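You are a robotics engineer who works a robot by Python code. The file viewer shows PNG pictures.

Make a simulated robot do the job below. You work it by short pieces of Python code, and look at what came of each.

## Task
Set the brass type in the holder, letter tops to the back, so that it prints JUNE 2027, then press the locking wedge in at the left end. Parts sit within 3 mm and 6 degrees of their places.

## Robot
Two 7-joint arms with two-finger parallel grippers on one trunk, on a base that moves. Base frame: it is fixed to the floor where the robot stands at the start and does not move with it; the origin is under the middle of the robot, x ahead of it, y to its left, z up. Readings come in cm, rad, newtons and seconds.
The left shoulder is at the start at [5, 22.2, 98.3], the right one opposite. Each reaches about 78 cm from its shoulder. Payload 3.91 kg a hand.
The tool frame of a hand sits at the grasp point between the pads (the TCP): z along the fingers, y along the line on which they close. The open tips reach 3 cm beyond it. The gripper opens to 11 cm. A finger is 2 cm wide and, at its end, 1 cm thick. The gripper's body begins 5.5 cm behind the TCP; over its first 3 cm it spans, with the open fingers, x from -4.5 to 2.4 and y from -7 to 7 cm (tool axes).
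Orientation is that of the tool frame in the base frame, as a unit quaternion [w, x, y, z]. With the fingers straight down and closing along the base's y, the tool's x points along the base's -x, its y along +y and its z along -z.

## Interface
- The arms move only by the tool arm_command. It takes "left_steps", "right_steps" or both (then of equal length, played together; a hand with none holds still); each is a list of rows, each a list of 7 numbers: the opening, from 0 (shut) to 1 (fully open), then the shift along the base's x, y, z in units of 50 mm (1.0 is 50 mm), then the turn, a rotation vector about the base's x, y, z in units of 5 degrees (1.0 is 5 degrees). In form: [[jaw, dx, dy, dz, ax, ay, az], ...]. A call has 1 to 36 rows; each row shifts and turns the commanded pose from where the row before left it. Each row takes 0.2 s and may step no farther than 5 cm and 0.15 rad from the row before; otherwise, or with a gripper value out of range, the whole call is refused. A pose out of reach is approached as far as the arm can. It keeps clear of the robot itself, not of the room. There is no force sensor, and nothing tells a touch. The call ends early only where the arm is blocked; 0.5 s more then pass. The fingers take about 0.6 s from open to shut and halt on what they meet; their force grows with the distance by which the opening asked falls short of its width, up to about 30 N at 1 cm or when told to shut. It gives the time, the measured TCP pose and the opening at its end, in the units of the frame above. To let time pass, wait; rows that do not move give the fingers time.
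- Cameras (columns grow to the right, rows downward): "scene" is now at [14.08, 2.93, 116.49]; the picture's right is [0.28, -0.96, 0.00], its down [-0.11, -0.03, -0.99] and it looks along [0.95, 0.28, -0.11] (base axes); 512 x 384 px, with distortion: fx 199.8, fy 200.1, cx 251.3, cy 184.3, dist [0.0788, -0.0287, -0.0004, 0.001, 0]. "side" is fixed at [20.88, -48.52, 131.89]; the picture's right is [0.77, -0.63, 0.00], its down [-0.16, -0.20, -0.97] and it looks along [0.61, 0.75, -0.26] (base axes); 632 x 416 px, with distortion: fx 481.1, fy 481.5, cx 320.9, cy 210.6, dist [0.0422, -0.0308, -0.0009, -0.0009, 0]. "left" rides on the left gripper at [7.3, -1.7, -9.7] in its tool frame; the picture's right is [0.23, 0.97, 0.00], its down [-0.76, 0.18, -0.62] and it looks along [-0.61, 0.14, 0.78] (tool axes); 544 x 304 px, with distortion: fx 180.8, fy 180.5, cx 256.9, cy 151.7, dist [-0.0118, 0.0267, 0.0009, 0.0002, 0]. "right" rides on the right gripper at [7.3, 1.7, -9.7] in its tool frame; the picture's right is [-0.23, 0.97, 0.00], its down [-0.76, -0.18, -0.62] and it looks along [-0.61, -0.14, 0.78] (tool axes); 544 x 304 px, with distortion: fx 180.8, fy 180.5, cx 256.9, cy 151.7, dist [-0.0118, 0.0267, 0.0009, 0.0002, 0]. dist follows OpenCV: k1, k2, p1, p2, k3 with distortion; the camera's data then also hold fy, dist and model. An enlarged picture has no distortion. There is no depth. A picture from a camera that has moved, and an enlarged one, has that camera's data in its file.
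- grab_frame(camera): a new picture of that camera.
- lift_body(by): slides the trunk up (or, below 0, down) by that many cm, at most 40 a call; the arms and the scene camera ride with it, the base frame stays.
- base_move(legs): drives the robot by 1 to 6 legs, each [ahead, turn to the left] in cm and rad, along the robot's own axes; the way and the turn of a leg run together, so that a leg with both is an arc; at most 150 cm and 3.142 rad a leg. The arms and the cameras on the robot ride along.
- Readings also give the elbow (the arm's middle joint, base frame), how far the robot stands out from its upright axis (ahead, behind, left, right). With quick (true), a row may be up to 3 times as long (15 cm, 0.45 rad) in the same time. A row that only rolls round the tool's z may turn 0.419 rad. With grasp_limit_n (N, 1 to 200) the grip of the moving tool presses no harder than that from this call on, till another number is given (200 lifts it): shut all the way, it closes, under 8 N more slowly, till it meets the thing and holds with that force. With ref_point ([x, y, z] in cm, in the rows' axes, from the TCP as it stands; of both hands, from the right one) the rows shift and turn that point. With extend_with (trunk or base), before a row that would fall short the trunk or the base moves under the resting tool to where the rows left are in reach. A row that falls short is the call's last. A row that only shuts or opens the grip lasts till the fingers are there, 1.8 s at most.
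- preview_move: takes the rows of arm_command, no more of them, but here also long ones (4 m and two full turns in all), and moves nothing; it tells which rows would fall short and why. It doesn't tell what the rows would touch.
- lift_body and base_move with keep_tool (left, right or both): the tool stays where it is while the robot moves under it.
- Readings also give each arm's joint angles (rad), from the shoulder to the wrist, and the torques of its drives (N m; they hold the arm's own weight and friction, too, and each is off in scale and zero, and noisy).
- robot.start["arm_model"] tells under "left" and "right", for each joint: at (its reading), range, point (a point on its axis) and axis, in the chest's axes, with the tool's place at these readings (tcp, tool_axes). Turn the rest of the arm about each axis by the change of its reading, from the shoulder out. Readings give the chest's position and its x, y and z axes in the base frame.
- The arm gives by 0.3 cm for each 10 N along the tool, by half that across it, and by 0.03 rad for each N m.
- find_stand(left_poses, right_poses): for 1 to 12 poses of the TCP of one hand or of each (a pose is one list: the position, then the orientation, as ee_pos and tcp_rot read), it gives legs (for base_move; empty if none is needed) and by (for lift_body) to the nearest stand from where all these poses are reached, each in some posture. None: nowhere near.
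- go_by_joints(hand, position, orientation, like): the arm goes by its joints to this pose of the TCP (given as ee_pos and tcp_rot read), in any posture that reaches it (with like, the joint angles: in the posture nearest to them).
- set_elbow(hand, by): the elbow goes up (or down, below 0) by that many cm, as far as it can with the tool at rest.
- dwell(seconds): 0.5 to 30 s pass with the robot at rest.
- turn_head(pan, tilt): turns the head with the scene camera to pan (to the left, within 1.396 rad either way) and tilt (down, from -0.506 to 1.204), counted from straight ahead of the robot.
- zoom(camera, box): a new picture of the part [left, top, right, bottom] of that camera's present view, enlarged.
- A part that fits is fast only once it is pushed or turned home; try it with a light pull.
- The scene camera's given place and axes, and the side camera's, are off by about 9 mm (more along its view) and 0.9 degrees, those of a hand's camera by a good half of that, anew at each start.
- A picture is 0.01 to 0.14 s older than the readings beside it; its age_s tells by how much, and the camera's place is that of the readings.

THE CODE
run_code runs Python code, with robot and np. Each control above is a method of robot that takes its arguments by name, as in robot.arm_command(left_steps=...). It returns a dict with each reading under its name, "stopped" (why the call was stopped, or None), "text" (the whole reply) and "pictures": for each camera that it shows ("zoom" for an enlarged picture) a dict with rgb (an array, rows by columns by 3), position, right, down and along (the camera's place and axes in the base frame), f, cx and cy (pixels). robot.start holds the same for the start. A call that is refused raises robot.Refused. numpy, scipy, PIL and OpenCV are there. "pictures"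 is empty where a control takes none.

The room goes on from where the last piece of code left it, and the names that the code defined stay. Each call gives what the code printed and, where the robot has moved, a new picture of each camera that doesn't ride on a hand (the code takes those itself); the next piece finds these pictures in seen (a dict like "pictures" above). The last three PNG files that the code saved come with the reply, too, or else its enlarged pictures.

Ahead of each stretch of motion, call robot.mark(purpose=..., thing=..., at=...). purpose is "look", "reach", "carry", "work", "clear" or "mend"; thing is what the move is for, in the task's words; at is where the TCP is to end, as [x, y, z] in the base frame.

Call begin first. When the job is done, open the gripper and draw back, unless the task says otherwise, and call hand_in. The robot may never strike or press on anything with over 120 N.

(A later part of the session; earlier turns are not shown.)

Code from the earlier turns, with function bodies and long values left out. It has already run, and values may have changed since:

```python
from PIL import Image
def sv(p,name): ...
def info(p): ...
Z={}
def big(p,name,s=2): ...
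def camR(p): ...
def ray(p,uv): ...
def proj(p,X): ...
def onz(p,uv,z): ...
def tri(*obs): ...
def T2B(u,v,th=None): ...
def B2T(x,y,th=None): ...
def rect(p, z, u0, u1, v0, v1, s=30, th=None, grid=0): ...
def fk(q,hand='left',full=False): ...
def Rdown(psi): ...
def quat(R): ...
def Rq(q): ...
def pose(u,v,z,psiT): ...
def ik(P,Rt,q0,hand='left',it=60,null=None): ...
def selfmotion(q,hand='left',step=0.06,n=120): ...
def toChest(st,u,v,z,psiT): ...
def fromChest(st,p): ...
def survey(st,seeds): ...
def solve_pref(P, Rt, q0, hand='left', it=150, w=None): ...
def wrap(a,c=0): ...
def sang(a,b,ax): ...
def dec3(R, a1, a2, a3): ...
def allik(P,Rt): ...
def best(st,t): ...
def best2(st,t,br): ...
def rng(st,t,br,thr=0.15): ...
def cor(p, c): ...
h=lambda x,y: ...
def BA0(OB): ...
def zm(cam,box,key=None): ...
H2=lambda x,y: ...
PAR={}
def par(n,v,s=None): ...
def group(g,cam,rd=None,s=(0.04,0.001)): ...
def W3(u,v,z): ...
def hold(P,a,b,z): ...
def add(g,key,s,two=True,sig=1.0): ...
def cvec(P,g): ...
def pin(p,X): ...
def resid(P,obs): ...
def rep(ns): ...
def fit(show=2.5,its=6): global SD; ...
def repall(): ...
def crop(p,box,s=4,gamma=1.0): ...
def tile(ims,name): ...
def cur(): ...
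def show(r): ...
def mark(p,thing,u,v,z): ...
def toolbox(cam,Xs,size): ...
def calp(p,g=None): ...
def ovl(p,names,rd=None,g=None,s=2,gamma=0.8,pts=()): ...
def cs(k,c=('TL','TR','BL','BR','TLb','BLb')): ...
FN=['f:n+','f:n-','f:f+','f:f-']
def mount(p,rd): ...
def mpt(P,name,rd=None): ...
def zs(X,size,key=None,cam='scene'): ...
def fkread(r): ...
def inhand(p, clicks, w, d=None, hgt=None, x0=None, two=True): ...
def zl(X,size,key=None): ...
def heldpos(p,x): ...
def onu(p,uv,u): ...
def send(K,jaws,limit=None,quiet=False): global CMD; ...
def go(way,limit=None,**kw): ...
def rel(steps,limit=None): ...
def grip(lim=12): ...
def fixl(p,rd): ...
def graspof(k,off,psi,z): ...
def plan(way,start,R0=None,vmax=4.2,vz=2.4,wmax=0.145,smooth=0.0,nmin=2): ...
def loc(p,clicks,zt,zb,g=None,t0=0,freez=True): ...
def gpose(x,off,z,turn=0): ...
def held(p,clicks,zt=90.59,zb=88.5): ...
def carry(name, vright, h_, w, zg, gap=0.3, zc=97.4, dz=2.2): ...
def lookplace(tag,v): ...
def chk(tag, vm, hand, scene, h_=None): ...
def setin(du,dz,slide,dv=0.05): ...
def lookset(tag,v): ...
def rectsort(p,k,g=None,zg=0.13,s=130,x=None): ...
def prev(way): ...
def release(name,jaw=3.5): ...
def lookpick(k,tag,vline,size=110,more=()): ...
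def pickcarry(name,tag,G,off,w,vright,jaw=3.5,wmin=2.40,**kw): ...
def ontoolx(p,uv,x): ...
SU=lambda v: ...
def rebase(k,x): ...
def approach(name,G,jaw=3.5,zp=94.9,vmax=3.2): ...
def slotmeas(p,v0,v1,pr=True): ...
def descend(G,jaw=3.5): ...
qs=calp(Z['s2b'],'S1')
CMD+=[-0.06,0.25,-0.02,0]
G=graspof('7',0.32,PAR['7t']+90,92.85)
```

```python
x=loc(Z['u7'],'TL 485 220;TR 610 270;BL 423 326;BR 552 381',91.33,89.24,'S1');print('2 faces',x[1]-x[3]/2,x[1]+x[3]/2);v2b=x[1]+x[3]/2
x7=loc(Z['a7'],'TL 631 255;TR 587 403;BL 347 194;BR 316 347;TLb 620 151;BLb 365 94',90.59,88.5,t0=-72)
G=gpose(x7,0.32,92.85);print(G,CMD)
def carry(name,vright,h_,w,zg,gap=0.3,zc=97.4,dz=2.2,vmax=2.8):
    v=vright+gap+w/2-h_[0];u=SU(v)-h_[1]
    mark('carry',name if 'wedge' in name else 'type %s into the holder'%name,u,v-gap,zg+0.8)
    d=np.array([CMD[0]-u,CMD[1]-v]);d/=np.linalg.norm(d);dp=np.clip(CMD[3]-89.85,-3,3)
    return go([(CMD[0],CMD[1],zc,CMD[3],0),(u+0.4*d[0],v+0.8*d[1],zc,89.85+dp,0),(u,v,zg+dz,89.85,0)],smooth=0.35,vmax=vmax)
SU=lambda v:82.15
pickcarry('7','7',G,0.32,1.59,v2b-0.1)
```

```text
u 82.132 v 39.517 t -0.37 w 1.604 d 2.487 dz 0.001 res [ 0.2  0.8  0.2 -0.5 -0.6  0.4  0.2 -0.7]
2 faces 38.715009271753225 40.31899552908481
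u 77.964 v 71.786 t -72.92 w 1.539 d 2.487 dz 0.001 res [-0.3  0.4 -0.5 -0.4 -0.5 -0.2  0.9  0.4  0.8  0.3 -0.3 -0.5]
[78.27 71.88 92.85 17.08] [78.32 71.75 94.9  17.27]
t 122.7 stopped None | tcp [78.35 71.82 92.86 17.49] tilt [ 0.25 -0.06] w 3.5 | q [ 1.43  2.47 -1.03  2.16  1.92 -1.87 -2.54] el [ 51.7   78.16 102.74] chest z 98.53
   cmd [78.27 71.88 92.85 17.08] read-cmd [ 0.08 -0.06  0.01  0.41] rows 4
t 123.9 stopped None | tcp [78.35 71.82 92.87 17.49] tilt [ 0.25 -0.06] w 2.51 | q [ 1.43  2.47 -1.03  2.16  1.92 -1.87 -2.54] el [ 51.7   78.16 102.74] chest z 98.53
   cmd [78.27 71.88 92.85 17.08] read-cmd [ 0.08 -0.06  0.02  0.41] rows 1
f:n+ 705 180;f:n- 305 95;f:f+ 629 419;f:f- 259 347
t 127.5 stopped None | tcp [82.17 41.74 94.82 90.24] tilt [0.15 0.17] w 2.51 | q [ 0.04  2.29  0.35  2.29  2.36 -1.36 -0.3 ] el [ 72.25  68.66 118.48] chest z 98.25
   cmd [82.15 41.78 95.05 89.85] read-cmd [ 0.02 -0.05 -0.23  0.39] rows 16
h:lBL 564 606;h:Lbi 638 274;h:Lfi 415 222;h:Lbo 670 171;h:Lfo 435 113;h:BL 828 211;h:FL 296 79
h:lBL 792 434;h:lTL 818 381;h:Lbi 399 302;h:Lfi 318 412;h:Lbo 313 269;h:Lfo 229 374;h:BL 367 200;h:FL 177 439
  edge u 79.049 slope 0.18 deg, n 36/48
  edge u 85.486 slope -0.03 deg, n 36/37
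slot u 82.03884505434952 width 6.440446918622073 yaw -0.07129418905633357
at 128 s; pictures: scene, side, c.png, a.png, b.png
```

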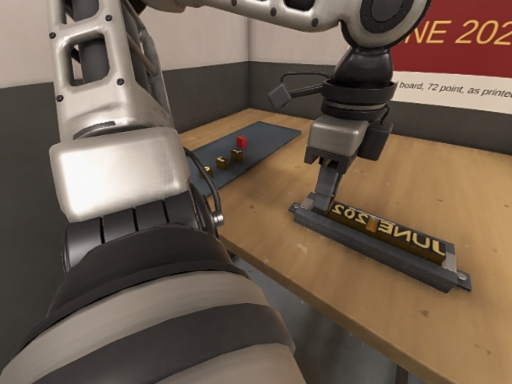

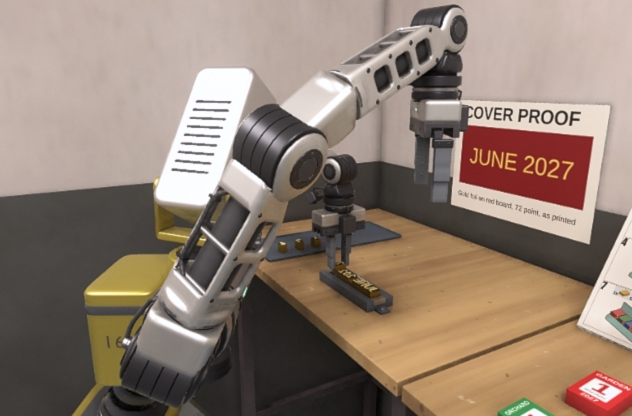

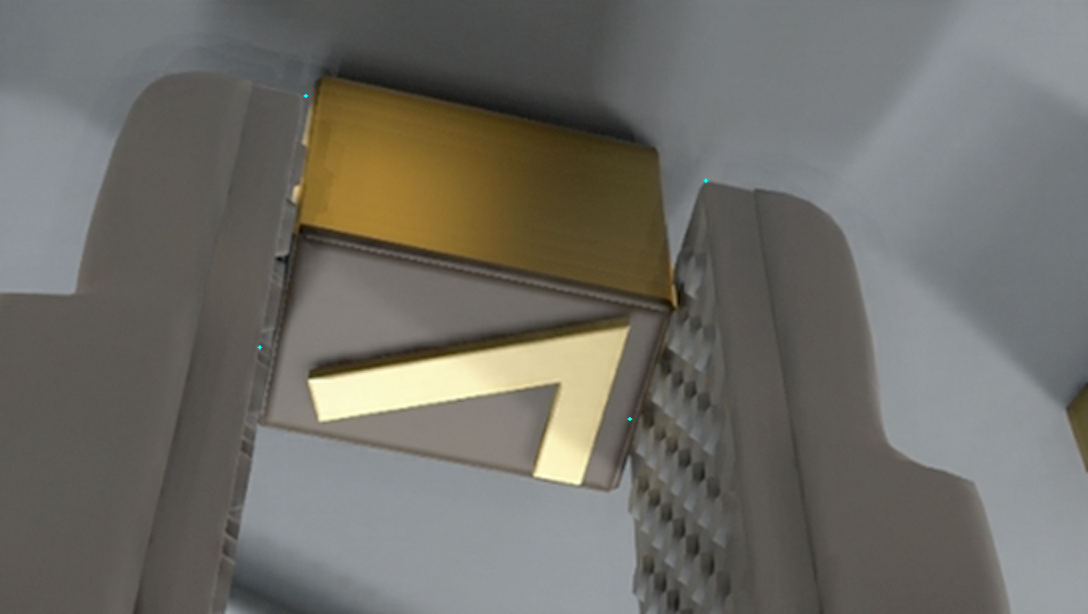

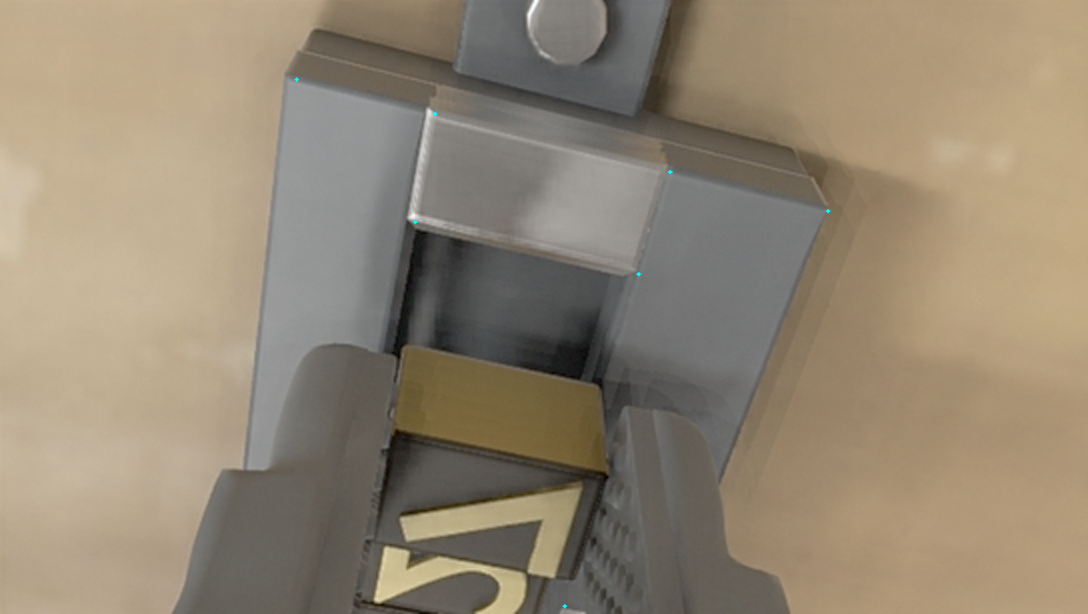

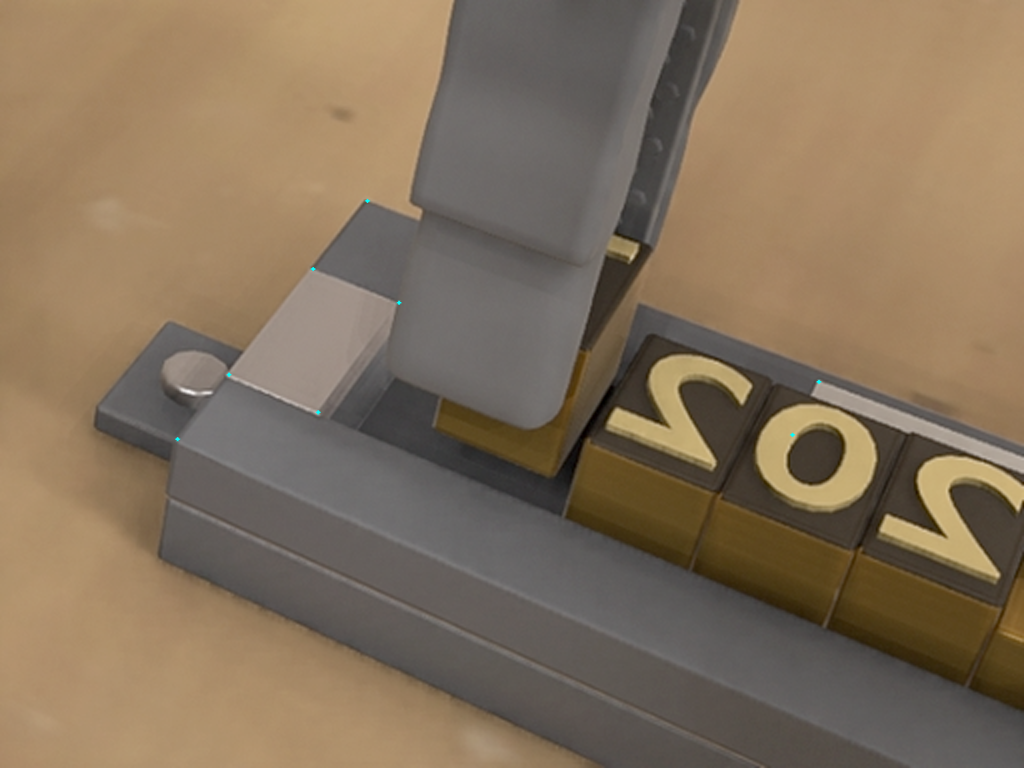

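```python
_s=slotmeas
def slotmeas(p,v0,v1,pr=True):return _s(p,min(v0,41.9) if v1>44.6 else v0,min(v1,44.5),pr)
slotmeas(Z['p7'],43,46)
du=chk('7',41.8,[(404,345),(600,386)],dict(FLb=(433,426),FRb=(551,479),FRt=(588,350),BRt=(652,246)))
print('2 now',onu(calp(Z['s7'],'S1'),H2(586,441),82.13-1.24))
ql=calp(Z['p7']);qs=calp(Z['s7'],'S1')
for n,uv in(('FL',(287,77)),('BL',(829,211)),('Lfi',(410,216)),('Lbi',(636,272)),('chamfer low f',(410,228)),('chamfer low b',(630,277))):print(n,B2T(*onz(ql,H2(*uv),90.18+0.1)[:2]))
print(B2T(*mpt(PAR,'h:FL')[:2]),B2T(*mpt(PAR,'h:BL')[:2]),B2T(*mpt(PAR,'h:Lfi')[:2]))
```

```text
edge u 79.046 slope 0.02 deg, n 50/50
  edge u 85.487 slope -0.01 deg, n 50/50
slot u 82.041; sort edge [80.88 42.18] [83.4  42.19] off centre 0.103 dzc -0.14
   FLb [81.   42.17 90.5 ]
   FRb [81.   40.61 90.44]
   FRt [81.   40.62 92.58]
   BRt [83.48 40.62 92.59]
2 now [80.89 40.33 91.32]
FL [79.1 44.9]
BL [85.49 44.88]
Lfi [80.68 43.68]
Lbi [83.48 43.63]
chamfer low f [80.7  43.54]
chamfer low b [83.42 43.56]
[79.19 44.88] [85.5  44.85] [80.74 43.59]
at 128 s; pictures: none, as the robot has not moved
```

```python
CMD+=[0.08,-0.03,-0.1,0]
r=setin(-0.11,1.27,0.30,dv=0.0);lookset('7',CMD[1])
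```

```text
t 129.1 stopped None | tcp [82.12 41.43 93.8  90.08] tilt [0.31 0.19] w 2.51 | q [ 0.02  2.29  0.34  2.31  2.33 -1.33 -0.28] el [ 72.8   68.37 118.57] chest z 98.25
   cmd [82.12 41.45 93.68 89.85] read-cmd [ 0.   -0.03  0.12  0.23] rows 6
h:lBL 599 588;h:lTL 707 608;h:Lbi 701 154;h:Lfi 400 85;h:Lbo 744 18;h:BL 957 70
h:lBL 770 398;h:lTL 796 345;h:Lbi 376 266;h:Lfi 295 375;h:Lbo 290 232;h:Lfo 205 338;h:BL 344 164;h:FL 154 402
at 129 s; pictures: scene, side, a.png, b.png
```

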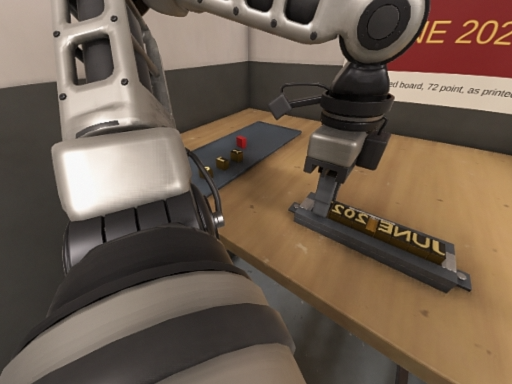

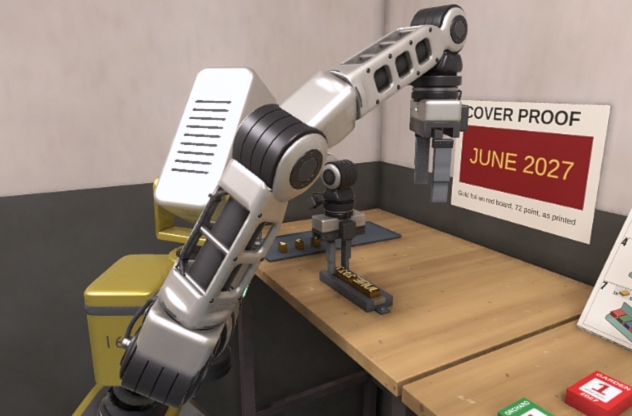

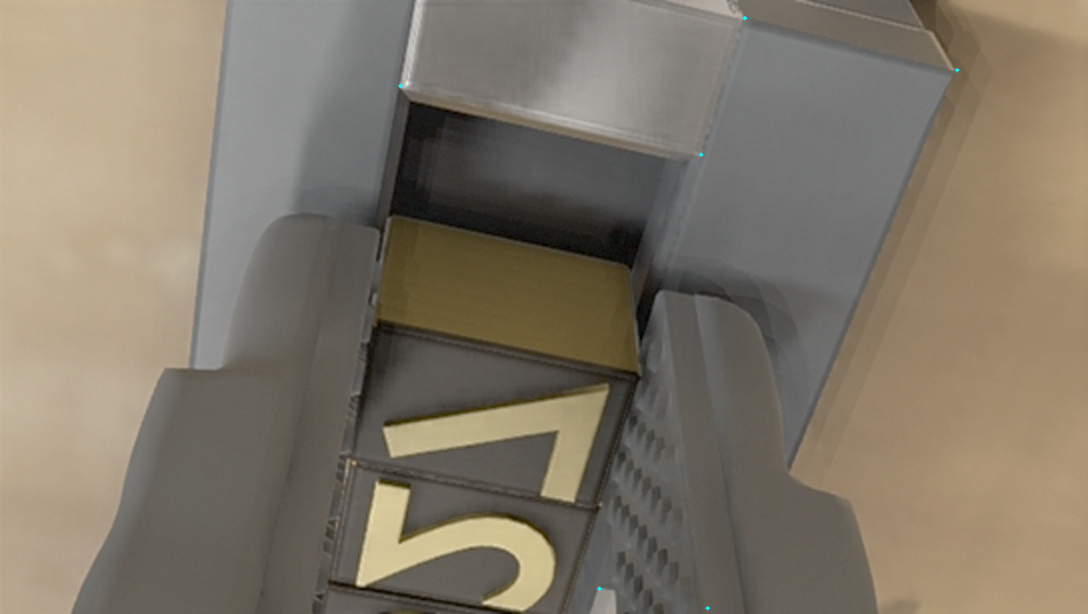

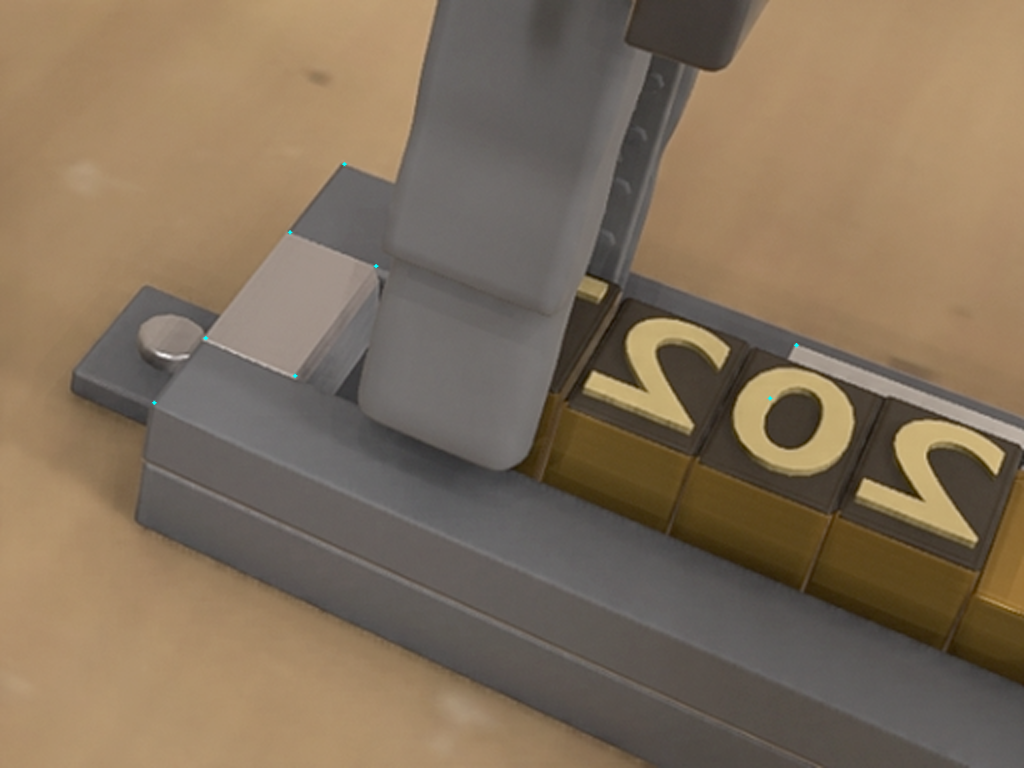

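```python
G=graspof('W',0.40,PAR['Wt']+90,93.15);print(G)
txt=prev([np.r_[CMD[:2],97,CMD[3]],np.r_[G[:2],97,G[3]],G,np.r_[G[:2],97.6,G[3]],(82.1,43.1,97.6,90),(82.1,43.1,93.2,90)]);print(txt)
if txt.startswith('every row'):
    rel([(0,0,-0.15)]);release('7',3.5)
    approach('locking wedge',G,jaw=3.4,zp=95.3,vmax=2.8);lookpick('W','W',41.5)
```

```text
[ 96.49  68.85  93.15 -10.67]
every row is in reach
t 129.6 stopped None | tcp [82.04 41.55 93.69 90.08] tilt [0.31 0.19] w 2.51 | q [ 0.02  2.29  0.34  2.32  2.33 -1.32 -0.28] el [ 72.8   68.37 118.57] chest z 98.25
   cmd [82.12 41.45 93.53 89.85] read-cmd [-0.08  0.09  0.16  0.23] rows 1
t 130.2 stopped None | tcp [82.03 41.54 93.68 90.08] tilt [0.15 0.17] w 3.49 | q [ 0.02  2.29  0.34  2.32  2.33 -1.32 -0.28] el [ 72.8   68.37 118.57] chest z 98.25
   cmd [82.12 41.45 93.53 89.85] read-cmd [-0.09  0.09  0.15  0.23] rows 1
t 133.9 stopped None | tcp [ 96.5   68.91  95.37 -10.7 ] tilt [ 0.23 -0.12] w 3.49 | q [ 0.74  1.96 -0.52  1.6   1.87 -1.8  -2.96] el [ 69.87  77.08 106.72] chest z 98.25
   cmd [ 96.49  68.85  95.3  -10.67] read-cmd [ 0.01  0.06  0.07 -0.02] rows 16
W:TL 629 303;W:TR 589 436;W:BL 354 244;W:BR 328 384;W:TLb 617 174;W:BLb 374 120;f:n+ 731 319;f:n- 278 223;f:f+ 664 514;f:f- 245 433
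h:lBL 781 386;h:lTL 807 333;h:Lbi 387 254;h:Lfi 306 363;h:Lbo 301 220;h:Lfo 217 326;h:BL 355 152;h:FL 166 390
at 134 s; pictures: scene, side, a.png, b.png
```

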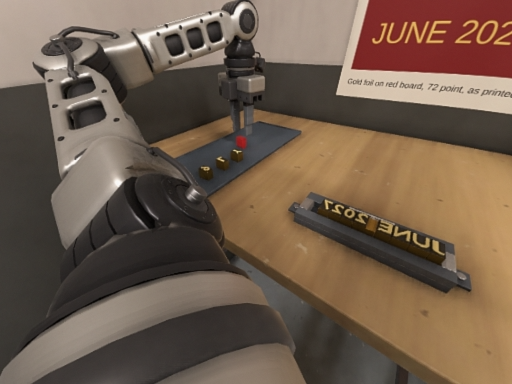

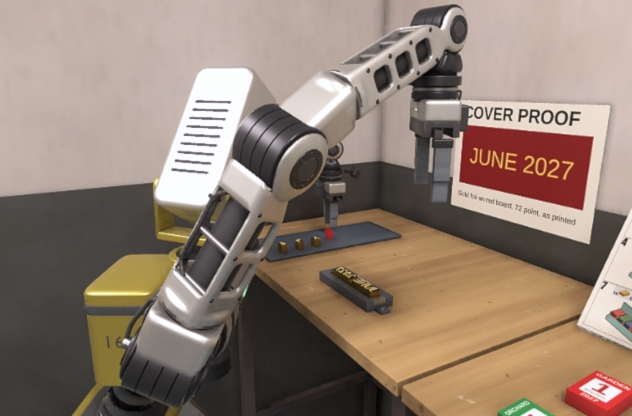

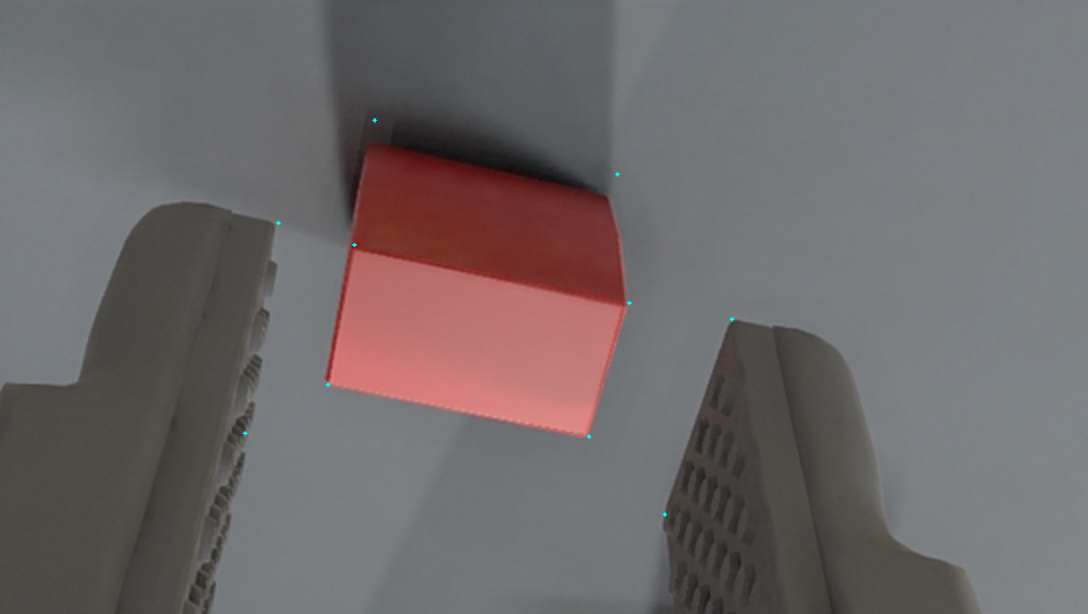

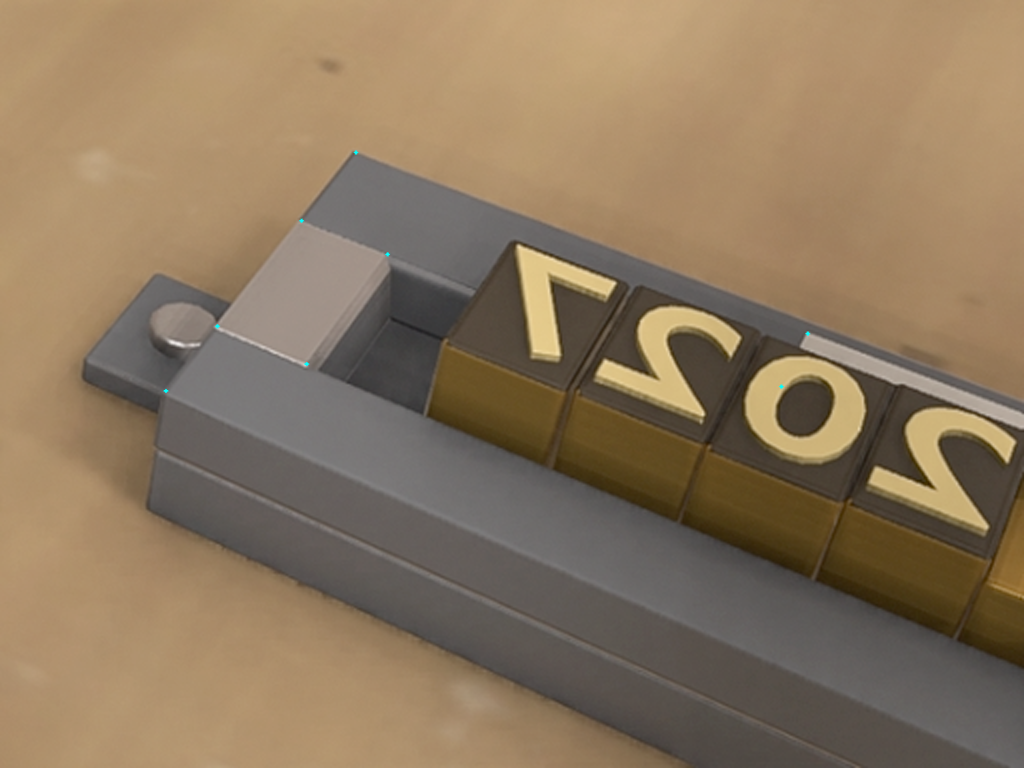

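```python
qs=calp(Z['uW'],'S1')
x=loc(Z['uW'],'TL 512 240;TR 630 289;BL 443 341;BR 569 392',91.33,89.24,'S1');print('7 faces',x[1]-x[3]/2,x[1]+x[3]/2);v7=x[1]+x[3]/2
x=loc(Z['uW'],'TL 637 287;TR 762 337;BL 577 390;BR 707 446',91.33,89.24,'S1')
for n,uv in(('7 FLt',(443,341)),('7 FL at rail',(426,413)),('7 FR at rail',(549,465)),('7 FRt',(569,392)),('2 FLt',(577,390)),('2 FRt',(707,446)),('0 FLt',(711,447))):print(n,onu(qs,H2(*uv),80.88))
for uv in((388,254),(392,270),(391,318)):print('wall',onu(qs,H2(*uv),83.43))
xW=loc(Z['aW'],'TL 627 305;TR 589 438;BL 352 247;BR 327 384',91.10,88.5,t0=-100)
ql=calp(Z['aW'])
def inW(X):
    d=B2T(*X[:2])-xW[:2];return np.r_[B2T(d[0],d[1],np.radians(xW[2])),X[2]]
for uv in((369,145),(608,197)):print('bottom L edge',inW(onz(ql,H2(*uv),88.5)))
p2=zs(W3(96,69,90),86,'cW');Image.fromarray(crop(p2,(186,120,326,260),6,0.7)).save('a.png')
p3=zs(W3(96,69,90),105,'dW',cam='side');Image.fromarray(crop(p3,(256,140,376,280),6,0.7)).save('b.png')
p4=zs(W3(82.1,41.5,90),105,'dH',cam='side');Image.fromarray(crop(p4,(216,120,416,280),5,0.7)).save('c.png')
```

```text
u 82.080 v 41.189 t -0.34 w 1.595 d 2.448 dz -0.004 res [-0.5  0.9  1.  -1.1  0.1  0.1 -0.5  0.1]
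7 faces 40.39163643203211 41.98635322219115
u 82.123 v 39.530 t -0.11 w 1.586 d 2.421 dz -0.007 res [ 0.2  0.5  0.7 -0.9 -0.8  1.1 -0.1 -0.8]
7 FLt [80.88 42.   91.31]
7 FL at rail [80.88 41.99 90.07]
7 FR at rail [80.88 40.37 90.07]
7 FRt [80.88 40.39 91.31]
2 FLt [80.88 40.31 91.39]
2 FRt [80.88 38.73 91.33]
0 FLt [80.88 38.69 91.34]
wall [83.43 43.55 90.27]
wall [83.43 43.44 90.03]
wall [83.43 43.31 89.21]
u 96.070 v 68.936 t -100.68 w 1.385 d 2.420 dz -0.011 res [ 0.7  0.2 -0.3 -0.7  0.1  0.  -0.5  0.5]
bottom L edge [-1.21  0.46 88.5 ]
bottom L edge [ 1.18  0.47 88.5 ]
at 134 s; pictures: a.png, b.png, c.png
```

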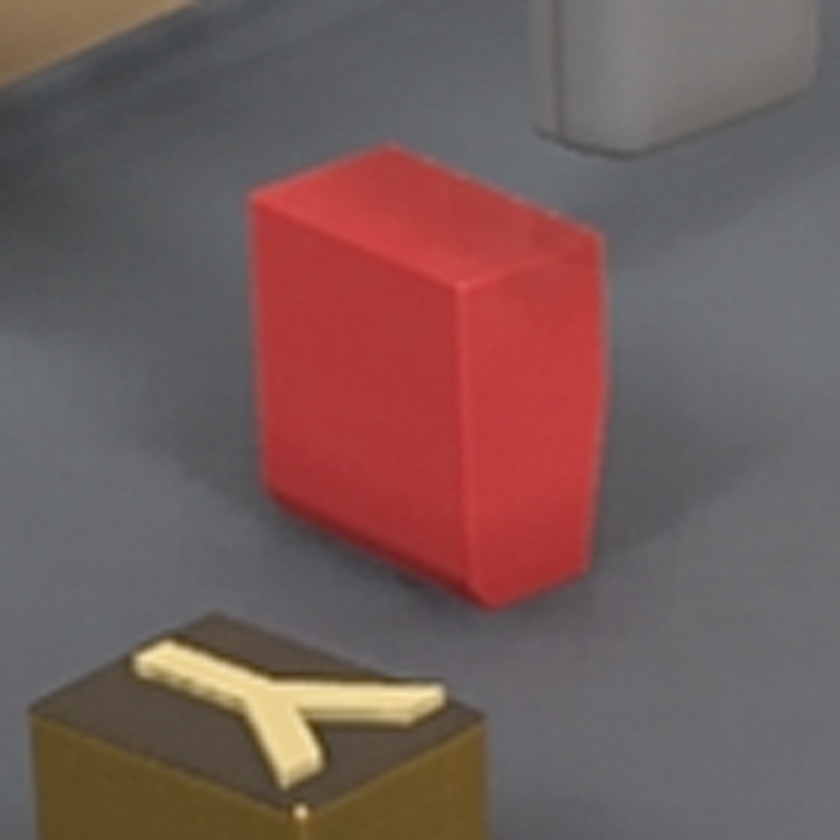

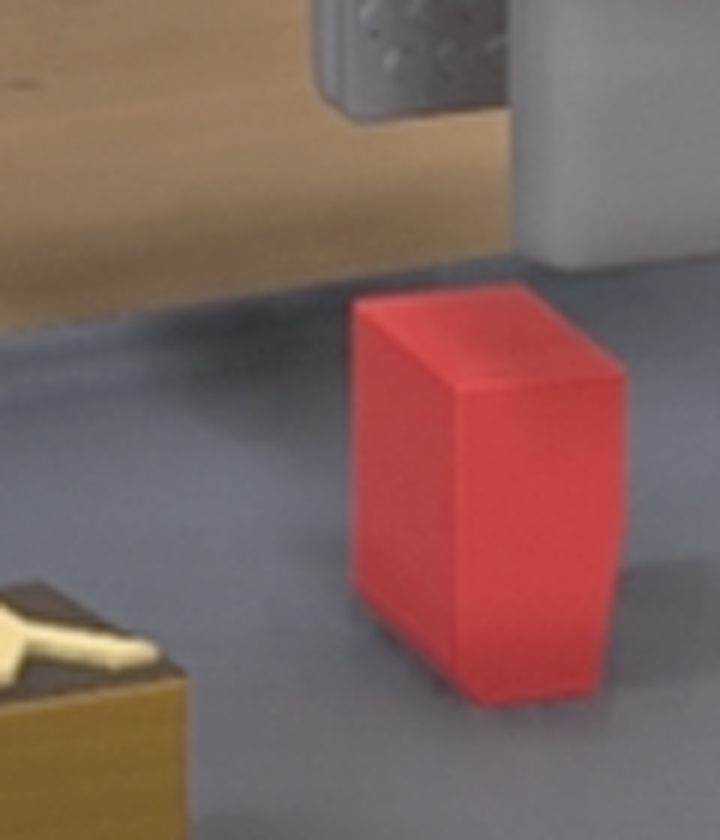

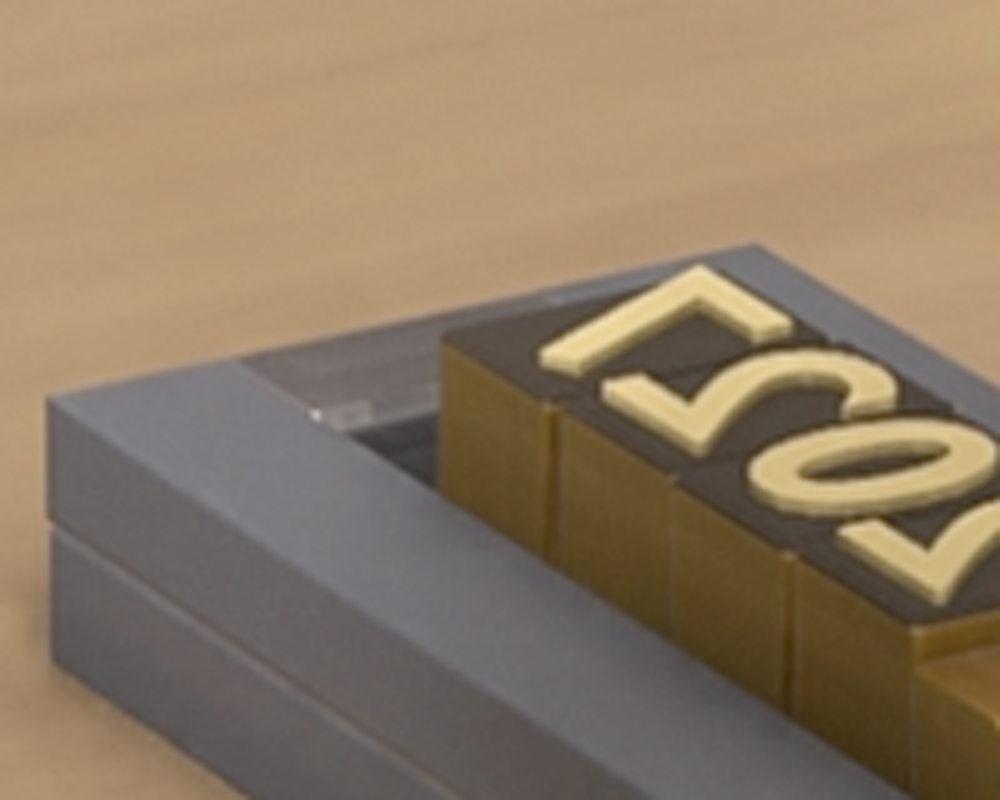

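```python
rebase('W',xW)
G=gpose(xW,0.40,93.15);print(G,CMD)
descend(G,3.4);r=grip(22)
p=zl(W3(*G[:2],90.8),91,'gW');Image.fromarray(ovl(p,FN,rd=p['rd'],gamma=0.7)).save('c.png')
if not r['stopped'] and 2.1<r['left_gripper_width']<2.5:
    SU=lambda v:82.13
    carry('locking wedge to the left end',42.0,np.array([-0.4,0,0]),1.4,93.15,gap=0.4,zc=97.6,dz=2.3);lookplace('W',CMD[1])
```

```text
[ 96.49  68.85  93.15 -10.68] [ 96.51  68.85  95.3  -10.67]
t 135.0 stopped None | tcp [ 96.42  68.86  93.14 -10.58] tilt [ 0.23 -0.12] w 3.49 | q [ 0.78  1.97 -0.62  1.65  1.87 -1.73 -2.96] el [ 69.1   77.26 106.72] chest z 98.25
   cmd [ 96.49  68.85  93.15 -10.68] read-cmd [-0.06  0.01 -0.01  0.09] rows 4
t 135.8 stopped None | tcp [ 96.42  68.86  93.15 -10.58] tilt [ 0.23 -0.12] w 2.37 | q [ 0.78  1.97 -0.62  1.65  1.87 -1.73 -2.96] el [ 69.1   77.26 106.72] chest z 98.25
   cmd [ 96.49  68.85  93.15 -10.68] read-cmd [-0.06  0.01  0.    0.09] rows 1
f:n+ 671 160;f:n- 292 80;f:f+ 596 399;f:f- 245 331
t 139.7 stopped None | tcp [82.03 43.54 95.56 90.08] tilt [-0.01  0.16] w 2.37 | q [ 0.15  2.28  0.26  2.3   2.37 -1.4  -0.35] el [ 70.85  69.73 118.13] chest z 98.26
   cmd [82.13 43.5  95.45 89.85] read-cmd [-0.1   0.04  0.11  0.23] rows 17
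h:Lbi 588 398;h:Lfi 383 353;h:Lbo 615 310;h:Lfo 400 261;h:BL 761 344;h:FL 274 232
h:lBL 913 486;h:lTL 939 434;h:Lbi 527 356;h:Lfi 448 464;h:Lbo 443 323;h:Lfo 360 427;h:BL 496 256;h:FL 310 490
  edge u 79.245 slope 0.04 deg, n 50/50
  edge u 85.595 slope 0.01 deg, n 46/50
slot u 82.19478032038688 width 6.3488624795651045 yaw -0.022718199596323756
at 140 s; pictures: scene, side, c.png, a.png, b.png
```

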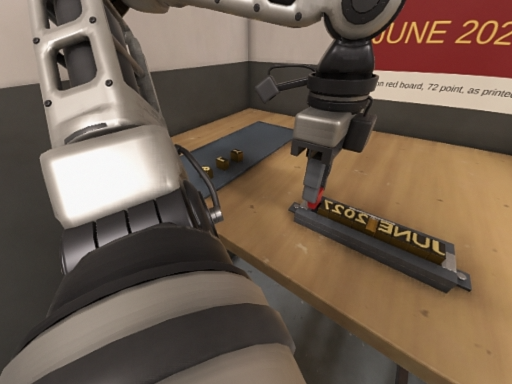

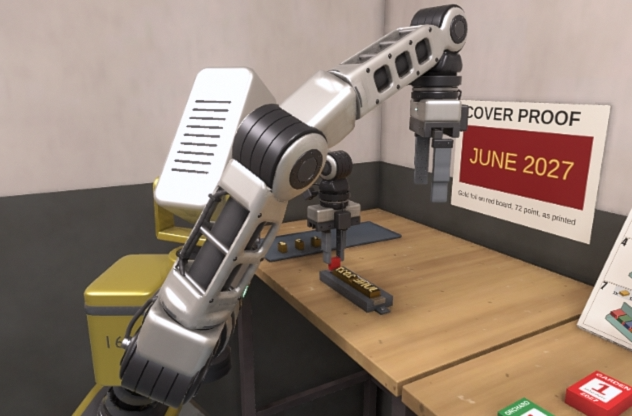

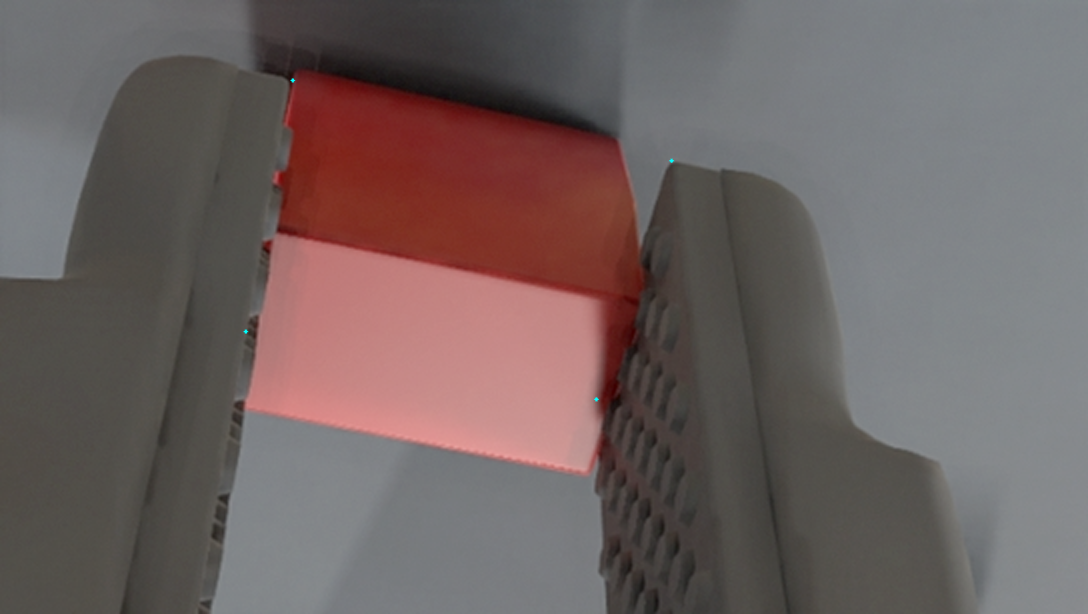

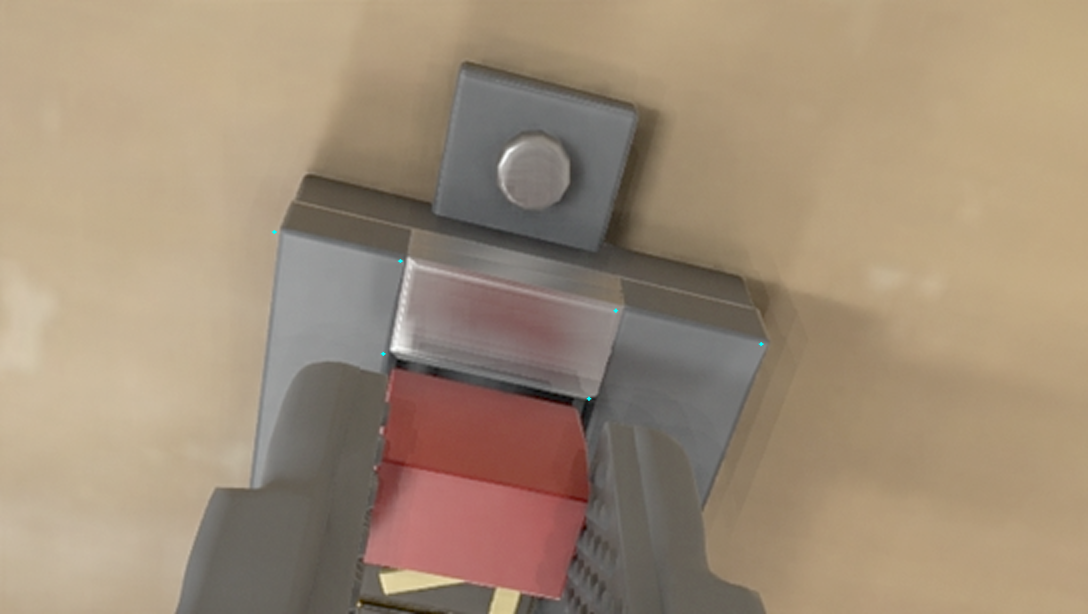

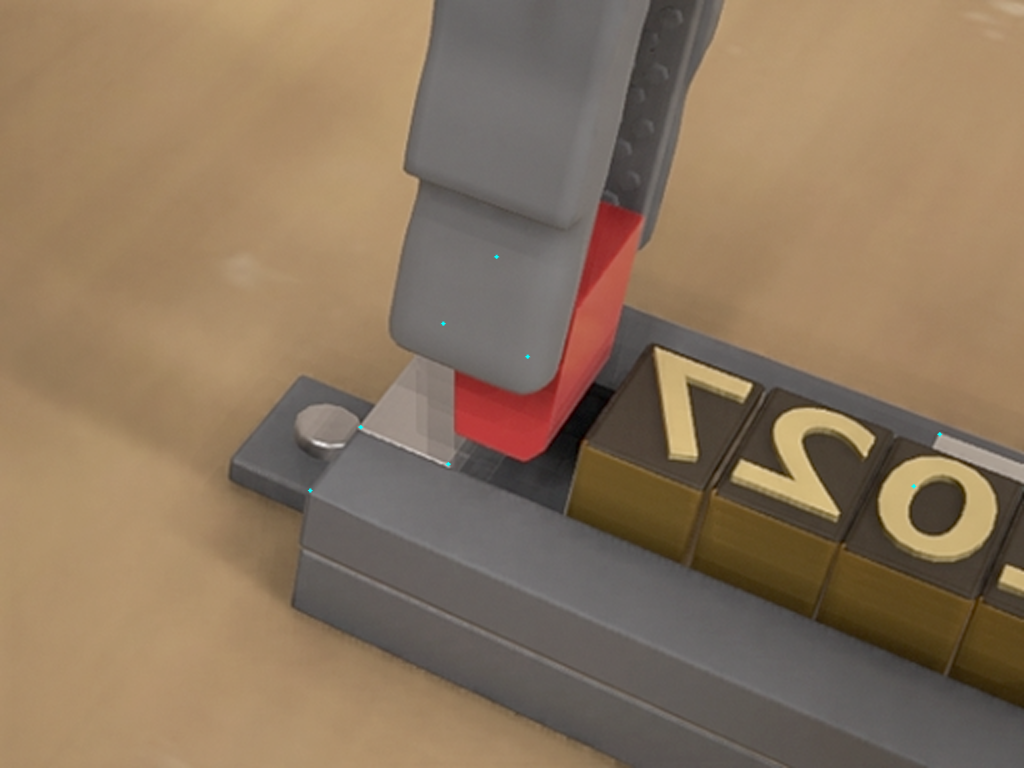

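```python
p=Z['pW'];ql=calp(p);qs=calp(Z['sW'],'S1')
a,b=[B2T(*onz(ql,H2(*uv),90.8)[:2]) for uv in((394,368),(576,407))];du=(a[0]+b[0])/2-82.195;print(a,b,du)
uF=82.14+du-1.21;uB=82.14+du+1.21
for n,uv,u_ in(('bottom L',(455,432),uF),('bottom R',(526,461),uF),('chamfer top',(545,452),uF),('top back R',(643,213),uB),('chamfer top back',(612,350),uB)):print(n,onu(qs,H2(*uv),u_))
print('7',onu(qs,H2(584,442),80.86))
print(inhand(Z['gW'],'TL 640 300;TR 590 475;BL 270 229;BR 240 408',1.39,2.42,2.6))
```

```text
[80.92 43.73] [83.29 43.73] -0.09145292353616696
bottom L [80.84 43.61 90.67]
bottom R [80.84 42.62 90.68]
chamfer top [80.84 42.41 90.95]
top back R [83.26 42.46 93.36]
chamfer top back [83.26 42.42 91.04]
7 [80.86 41.97 91.34]
in hand [-0.42 -0.    2.29] turn [-0.3  -1.62 -0.52] sd [0.03 0.01 0.05] res [ 0.7  1.  -0.3 -1.4  0.4  0.  -0.8  0.3]
[-0.42 -0.    2.29 -0.01 -0.03 -0.01]
at 140 s; pictures: none, as the robot has not moved
```

```python
CMD+=[-0.06,0.02,0.05,0]
r=rel([(0.09,-0.24,-0.15),(0,-0.11,-0.3),(0,0,-0.45),(0,0,-0.4),(0,0,-0.22)]);lookset('W',CMD[1]-0.4)
print(r['left_joint torques'])
```

```text
t 141.0 stopped None | tcp [82.21 43.13 94.03 89.99] tilt [-0.01  0.16] w 2.37 | q [ 0.12  2.28  0.25  2.32  2.34 -1.35 -0.33] el [ 71.66  69.48 118.24] chest z 98.26
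   cmd [82.16 43.17 93.98 89.85] read-cmd [ 0.05 -0.04  0.05  0.14] rows 5
h:Lbi 662 275;h:Lfi 386 216;h:Lbo 699 159;h:Lfo 408 93;h:BL 894 203;h:FL 238 54
h:lBL 868 439;h:lTL 894 387;h:Lbi 481 309;h:Lfi 402 417;h:Lbo 397 276;h:Lfo 314 380;h:BL 450 209;h:FL 264 443
[3.22, 5.63, 3.61, -3.8, -0.01, -0.04, 0.08]
at 141 s; pictures: scene, side, a.png, b.png
```

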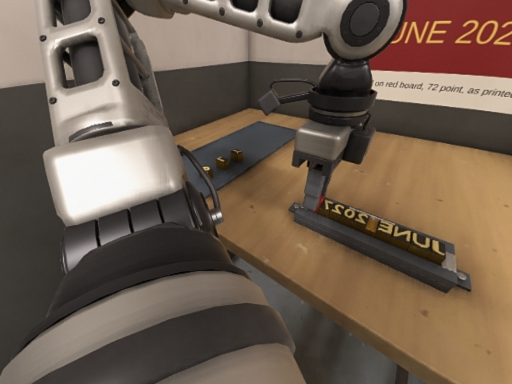

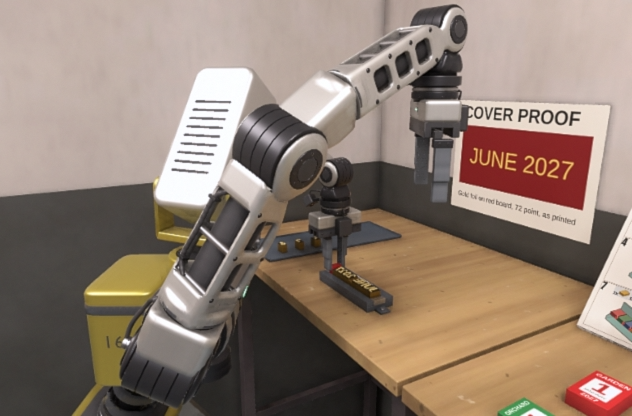

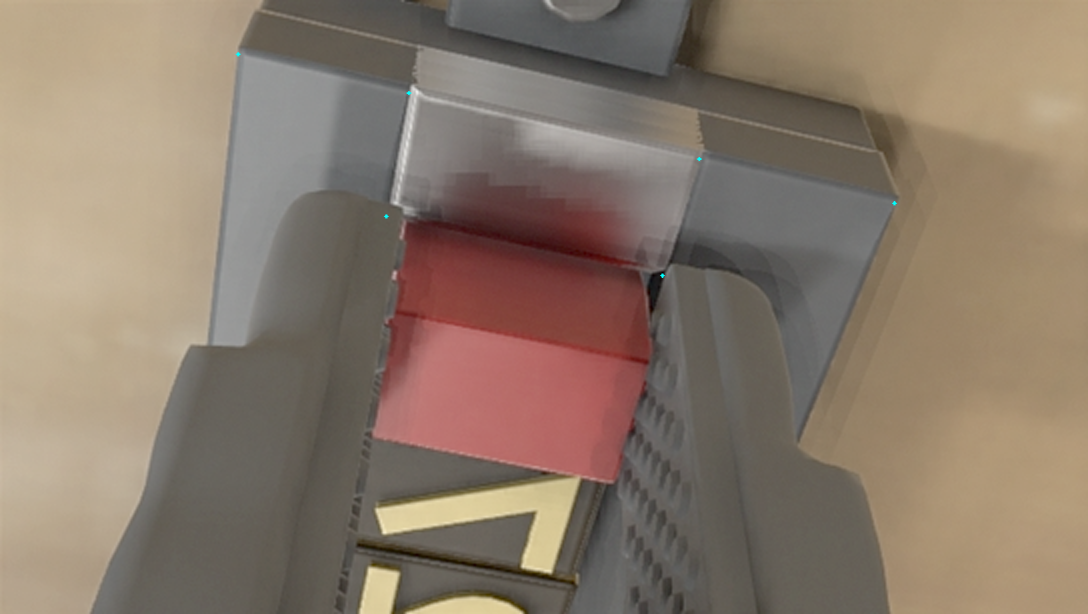

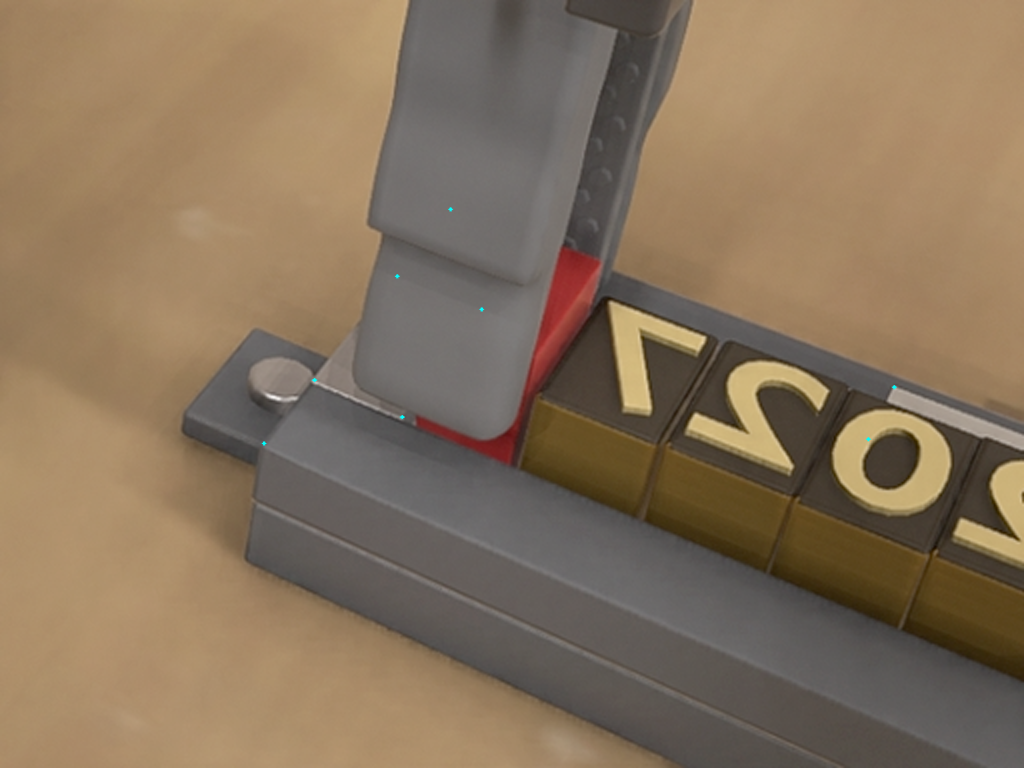

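```python
qs=calp(Z['tW'],'S1')
print('top back R',onu(qs,H2(601,263),83.35),'top front R',onu(qs,H2(533,362),80.93),'R at rail',onu(qs,H2(511,466),80.93),'L at rail',onu(qs,H2(417,425),80.93))
print('7',onu(qs,H2(538,395),80.86))
print([ (k,np.array(Z[k]['rd']['left_joint torques'])) for k in('pW','qW','p7','q7')])
```

```text
top back R [83.35 42.12 91.82] top front R [80.93 42.15 91.76] R at rail [80.93 42.1  89.96] L at rail [80.93 43.42 89.98]
7 [80.86 41.97 91.33]
[('pW', array([ 3.02,  5.62,  3.47, -4.31, -0.02, -0.07,  0.02])), ('qW', array([ 3.22,  5.63,  3.61, -3.8 , -0.01, -0.04,  0.08])), ('p7', array([ 4.57,  5.41,  3.68, -4.13,  0.03, -0.09,  0.  ])), ('q7', array([ 4.67,  6.02,  4.1 , -3.82,  0.15, -0.13,  0.09]))]
at 141 s; pictures: none, as the robot has not moved
```

```python
mark('work','press the locking wedge home',CMD[0],CMD[1],CMD[2]-0.1)
z0=CMD[2]
r=rel([(0,0,-0.25),(0,0,-0.25),(0,0,-0.2),(0,0,-0.1),(0,0,0)],limit=30);print(r['left_joint torques'])
lookset('W2',CMD[1]-0.4)
```

```text
t 142.1 stopped None | tcp [82.23 43.12 94.   89.99] tilt [0.14 0.34] w 2.33 | q [ 0.11  2.28  0.25  2.32  2.33 -1.35 -0.33] el [ 71.64  69.28 117.89] chest z 98.4
   cmd [82.16 43.17 93.18 89.85] read-cmd [ 0.07 -0.05  0.82  0.14] rows 5
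[-0.05, 4.57, 0.72, -1.2, 0.0, 1.05, 0.03]
h:Lbi 666 316;h:Lfi 378 256;h:Lbo 705 197;h:Lfo 401 129;h:BL 908 242;h:FL 222 89
h:lBL 871 440;h:lTL 896 388;h:Lbi 485 310;h:Lfi 406 417;h:Lbo 401 277;h:Lfo 319 381;h:BL 454 211;h:FL 268 444
at 142 s; pictures: scene, side, a.png, b.png
```

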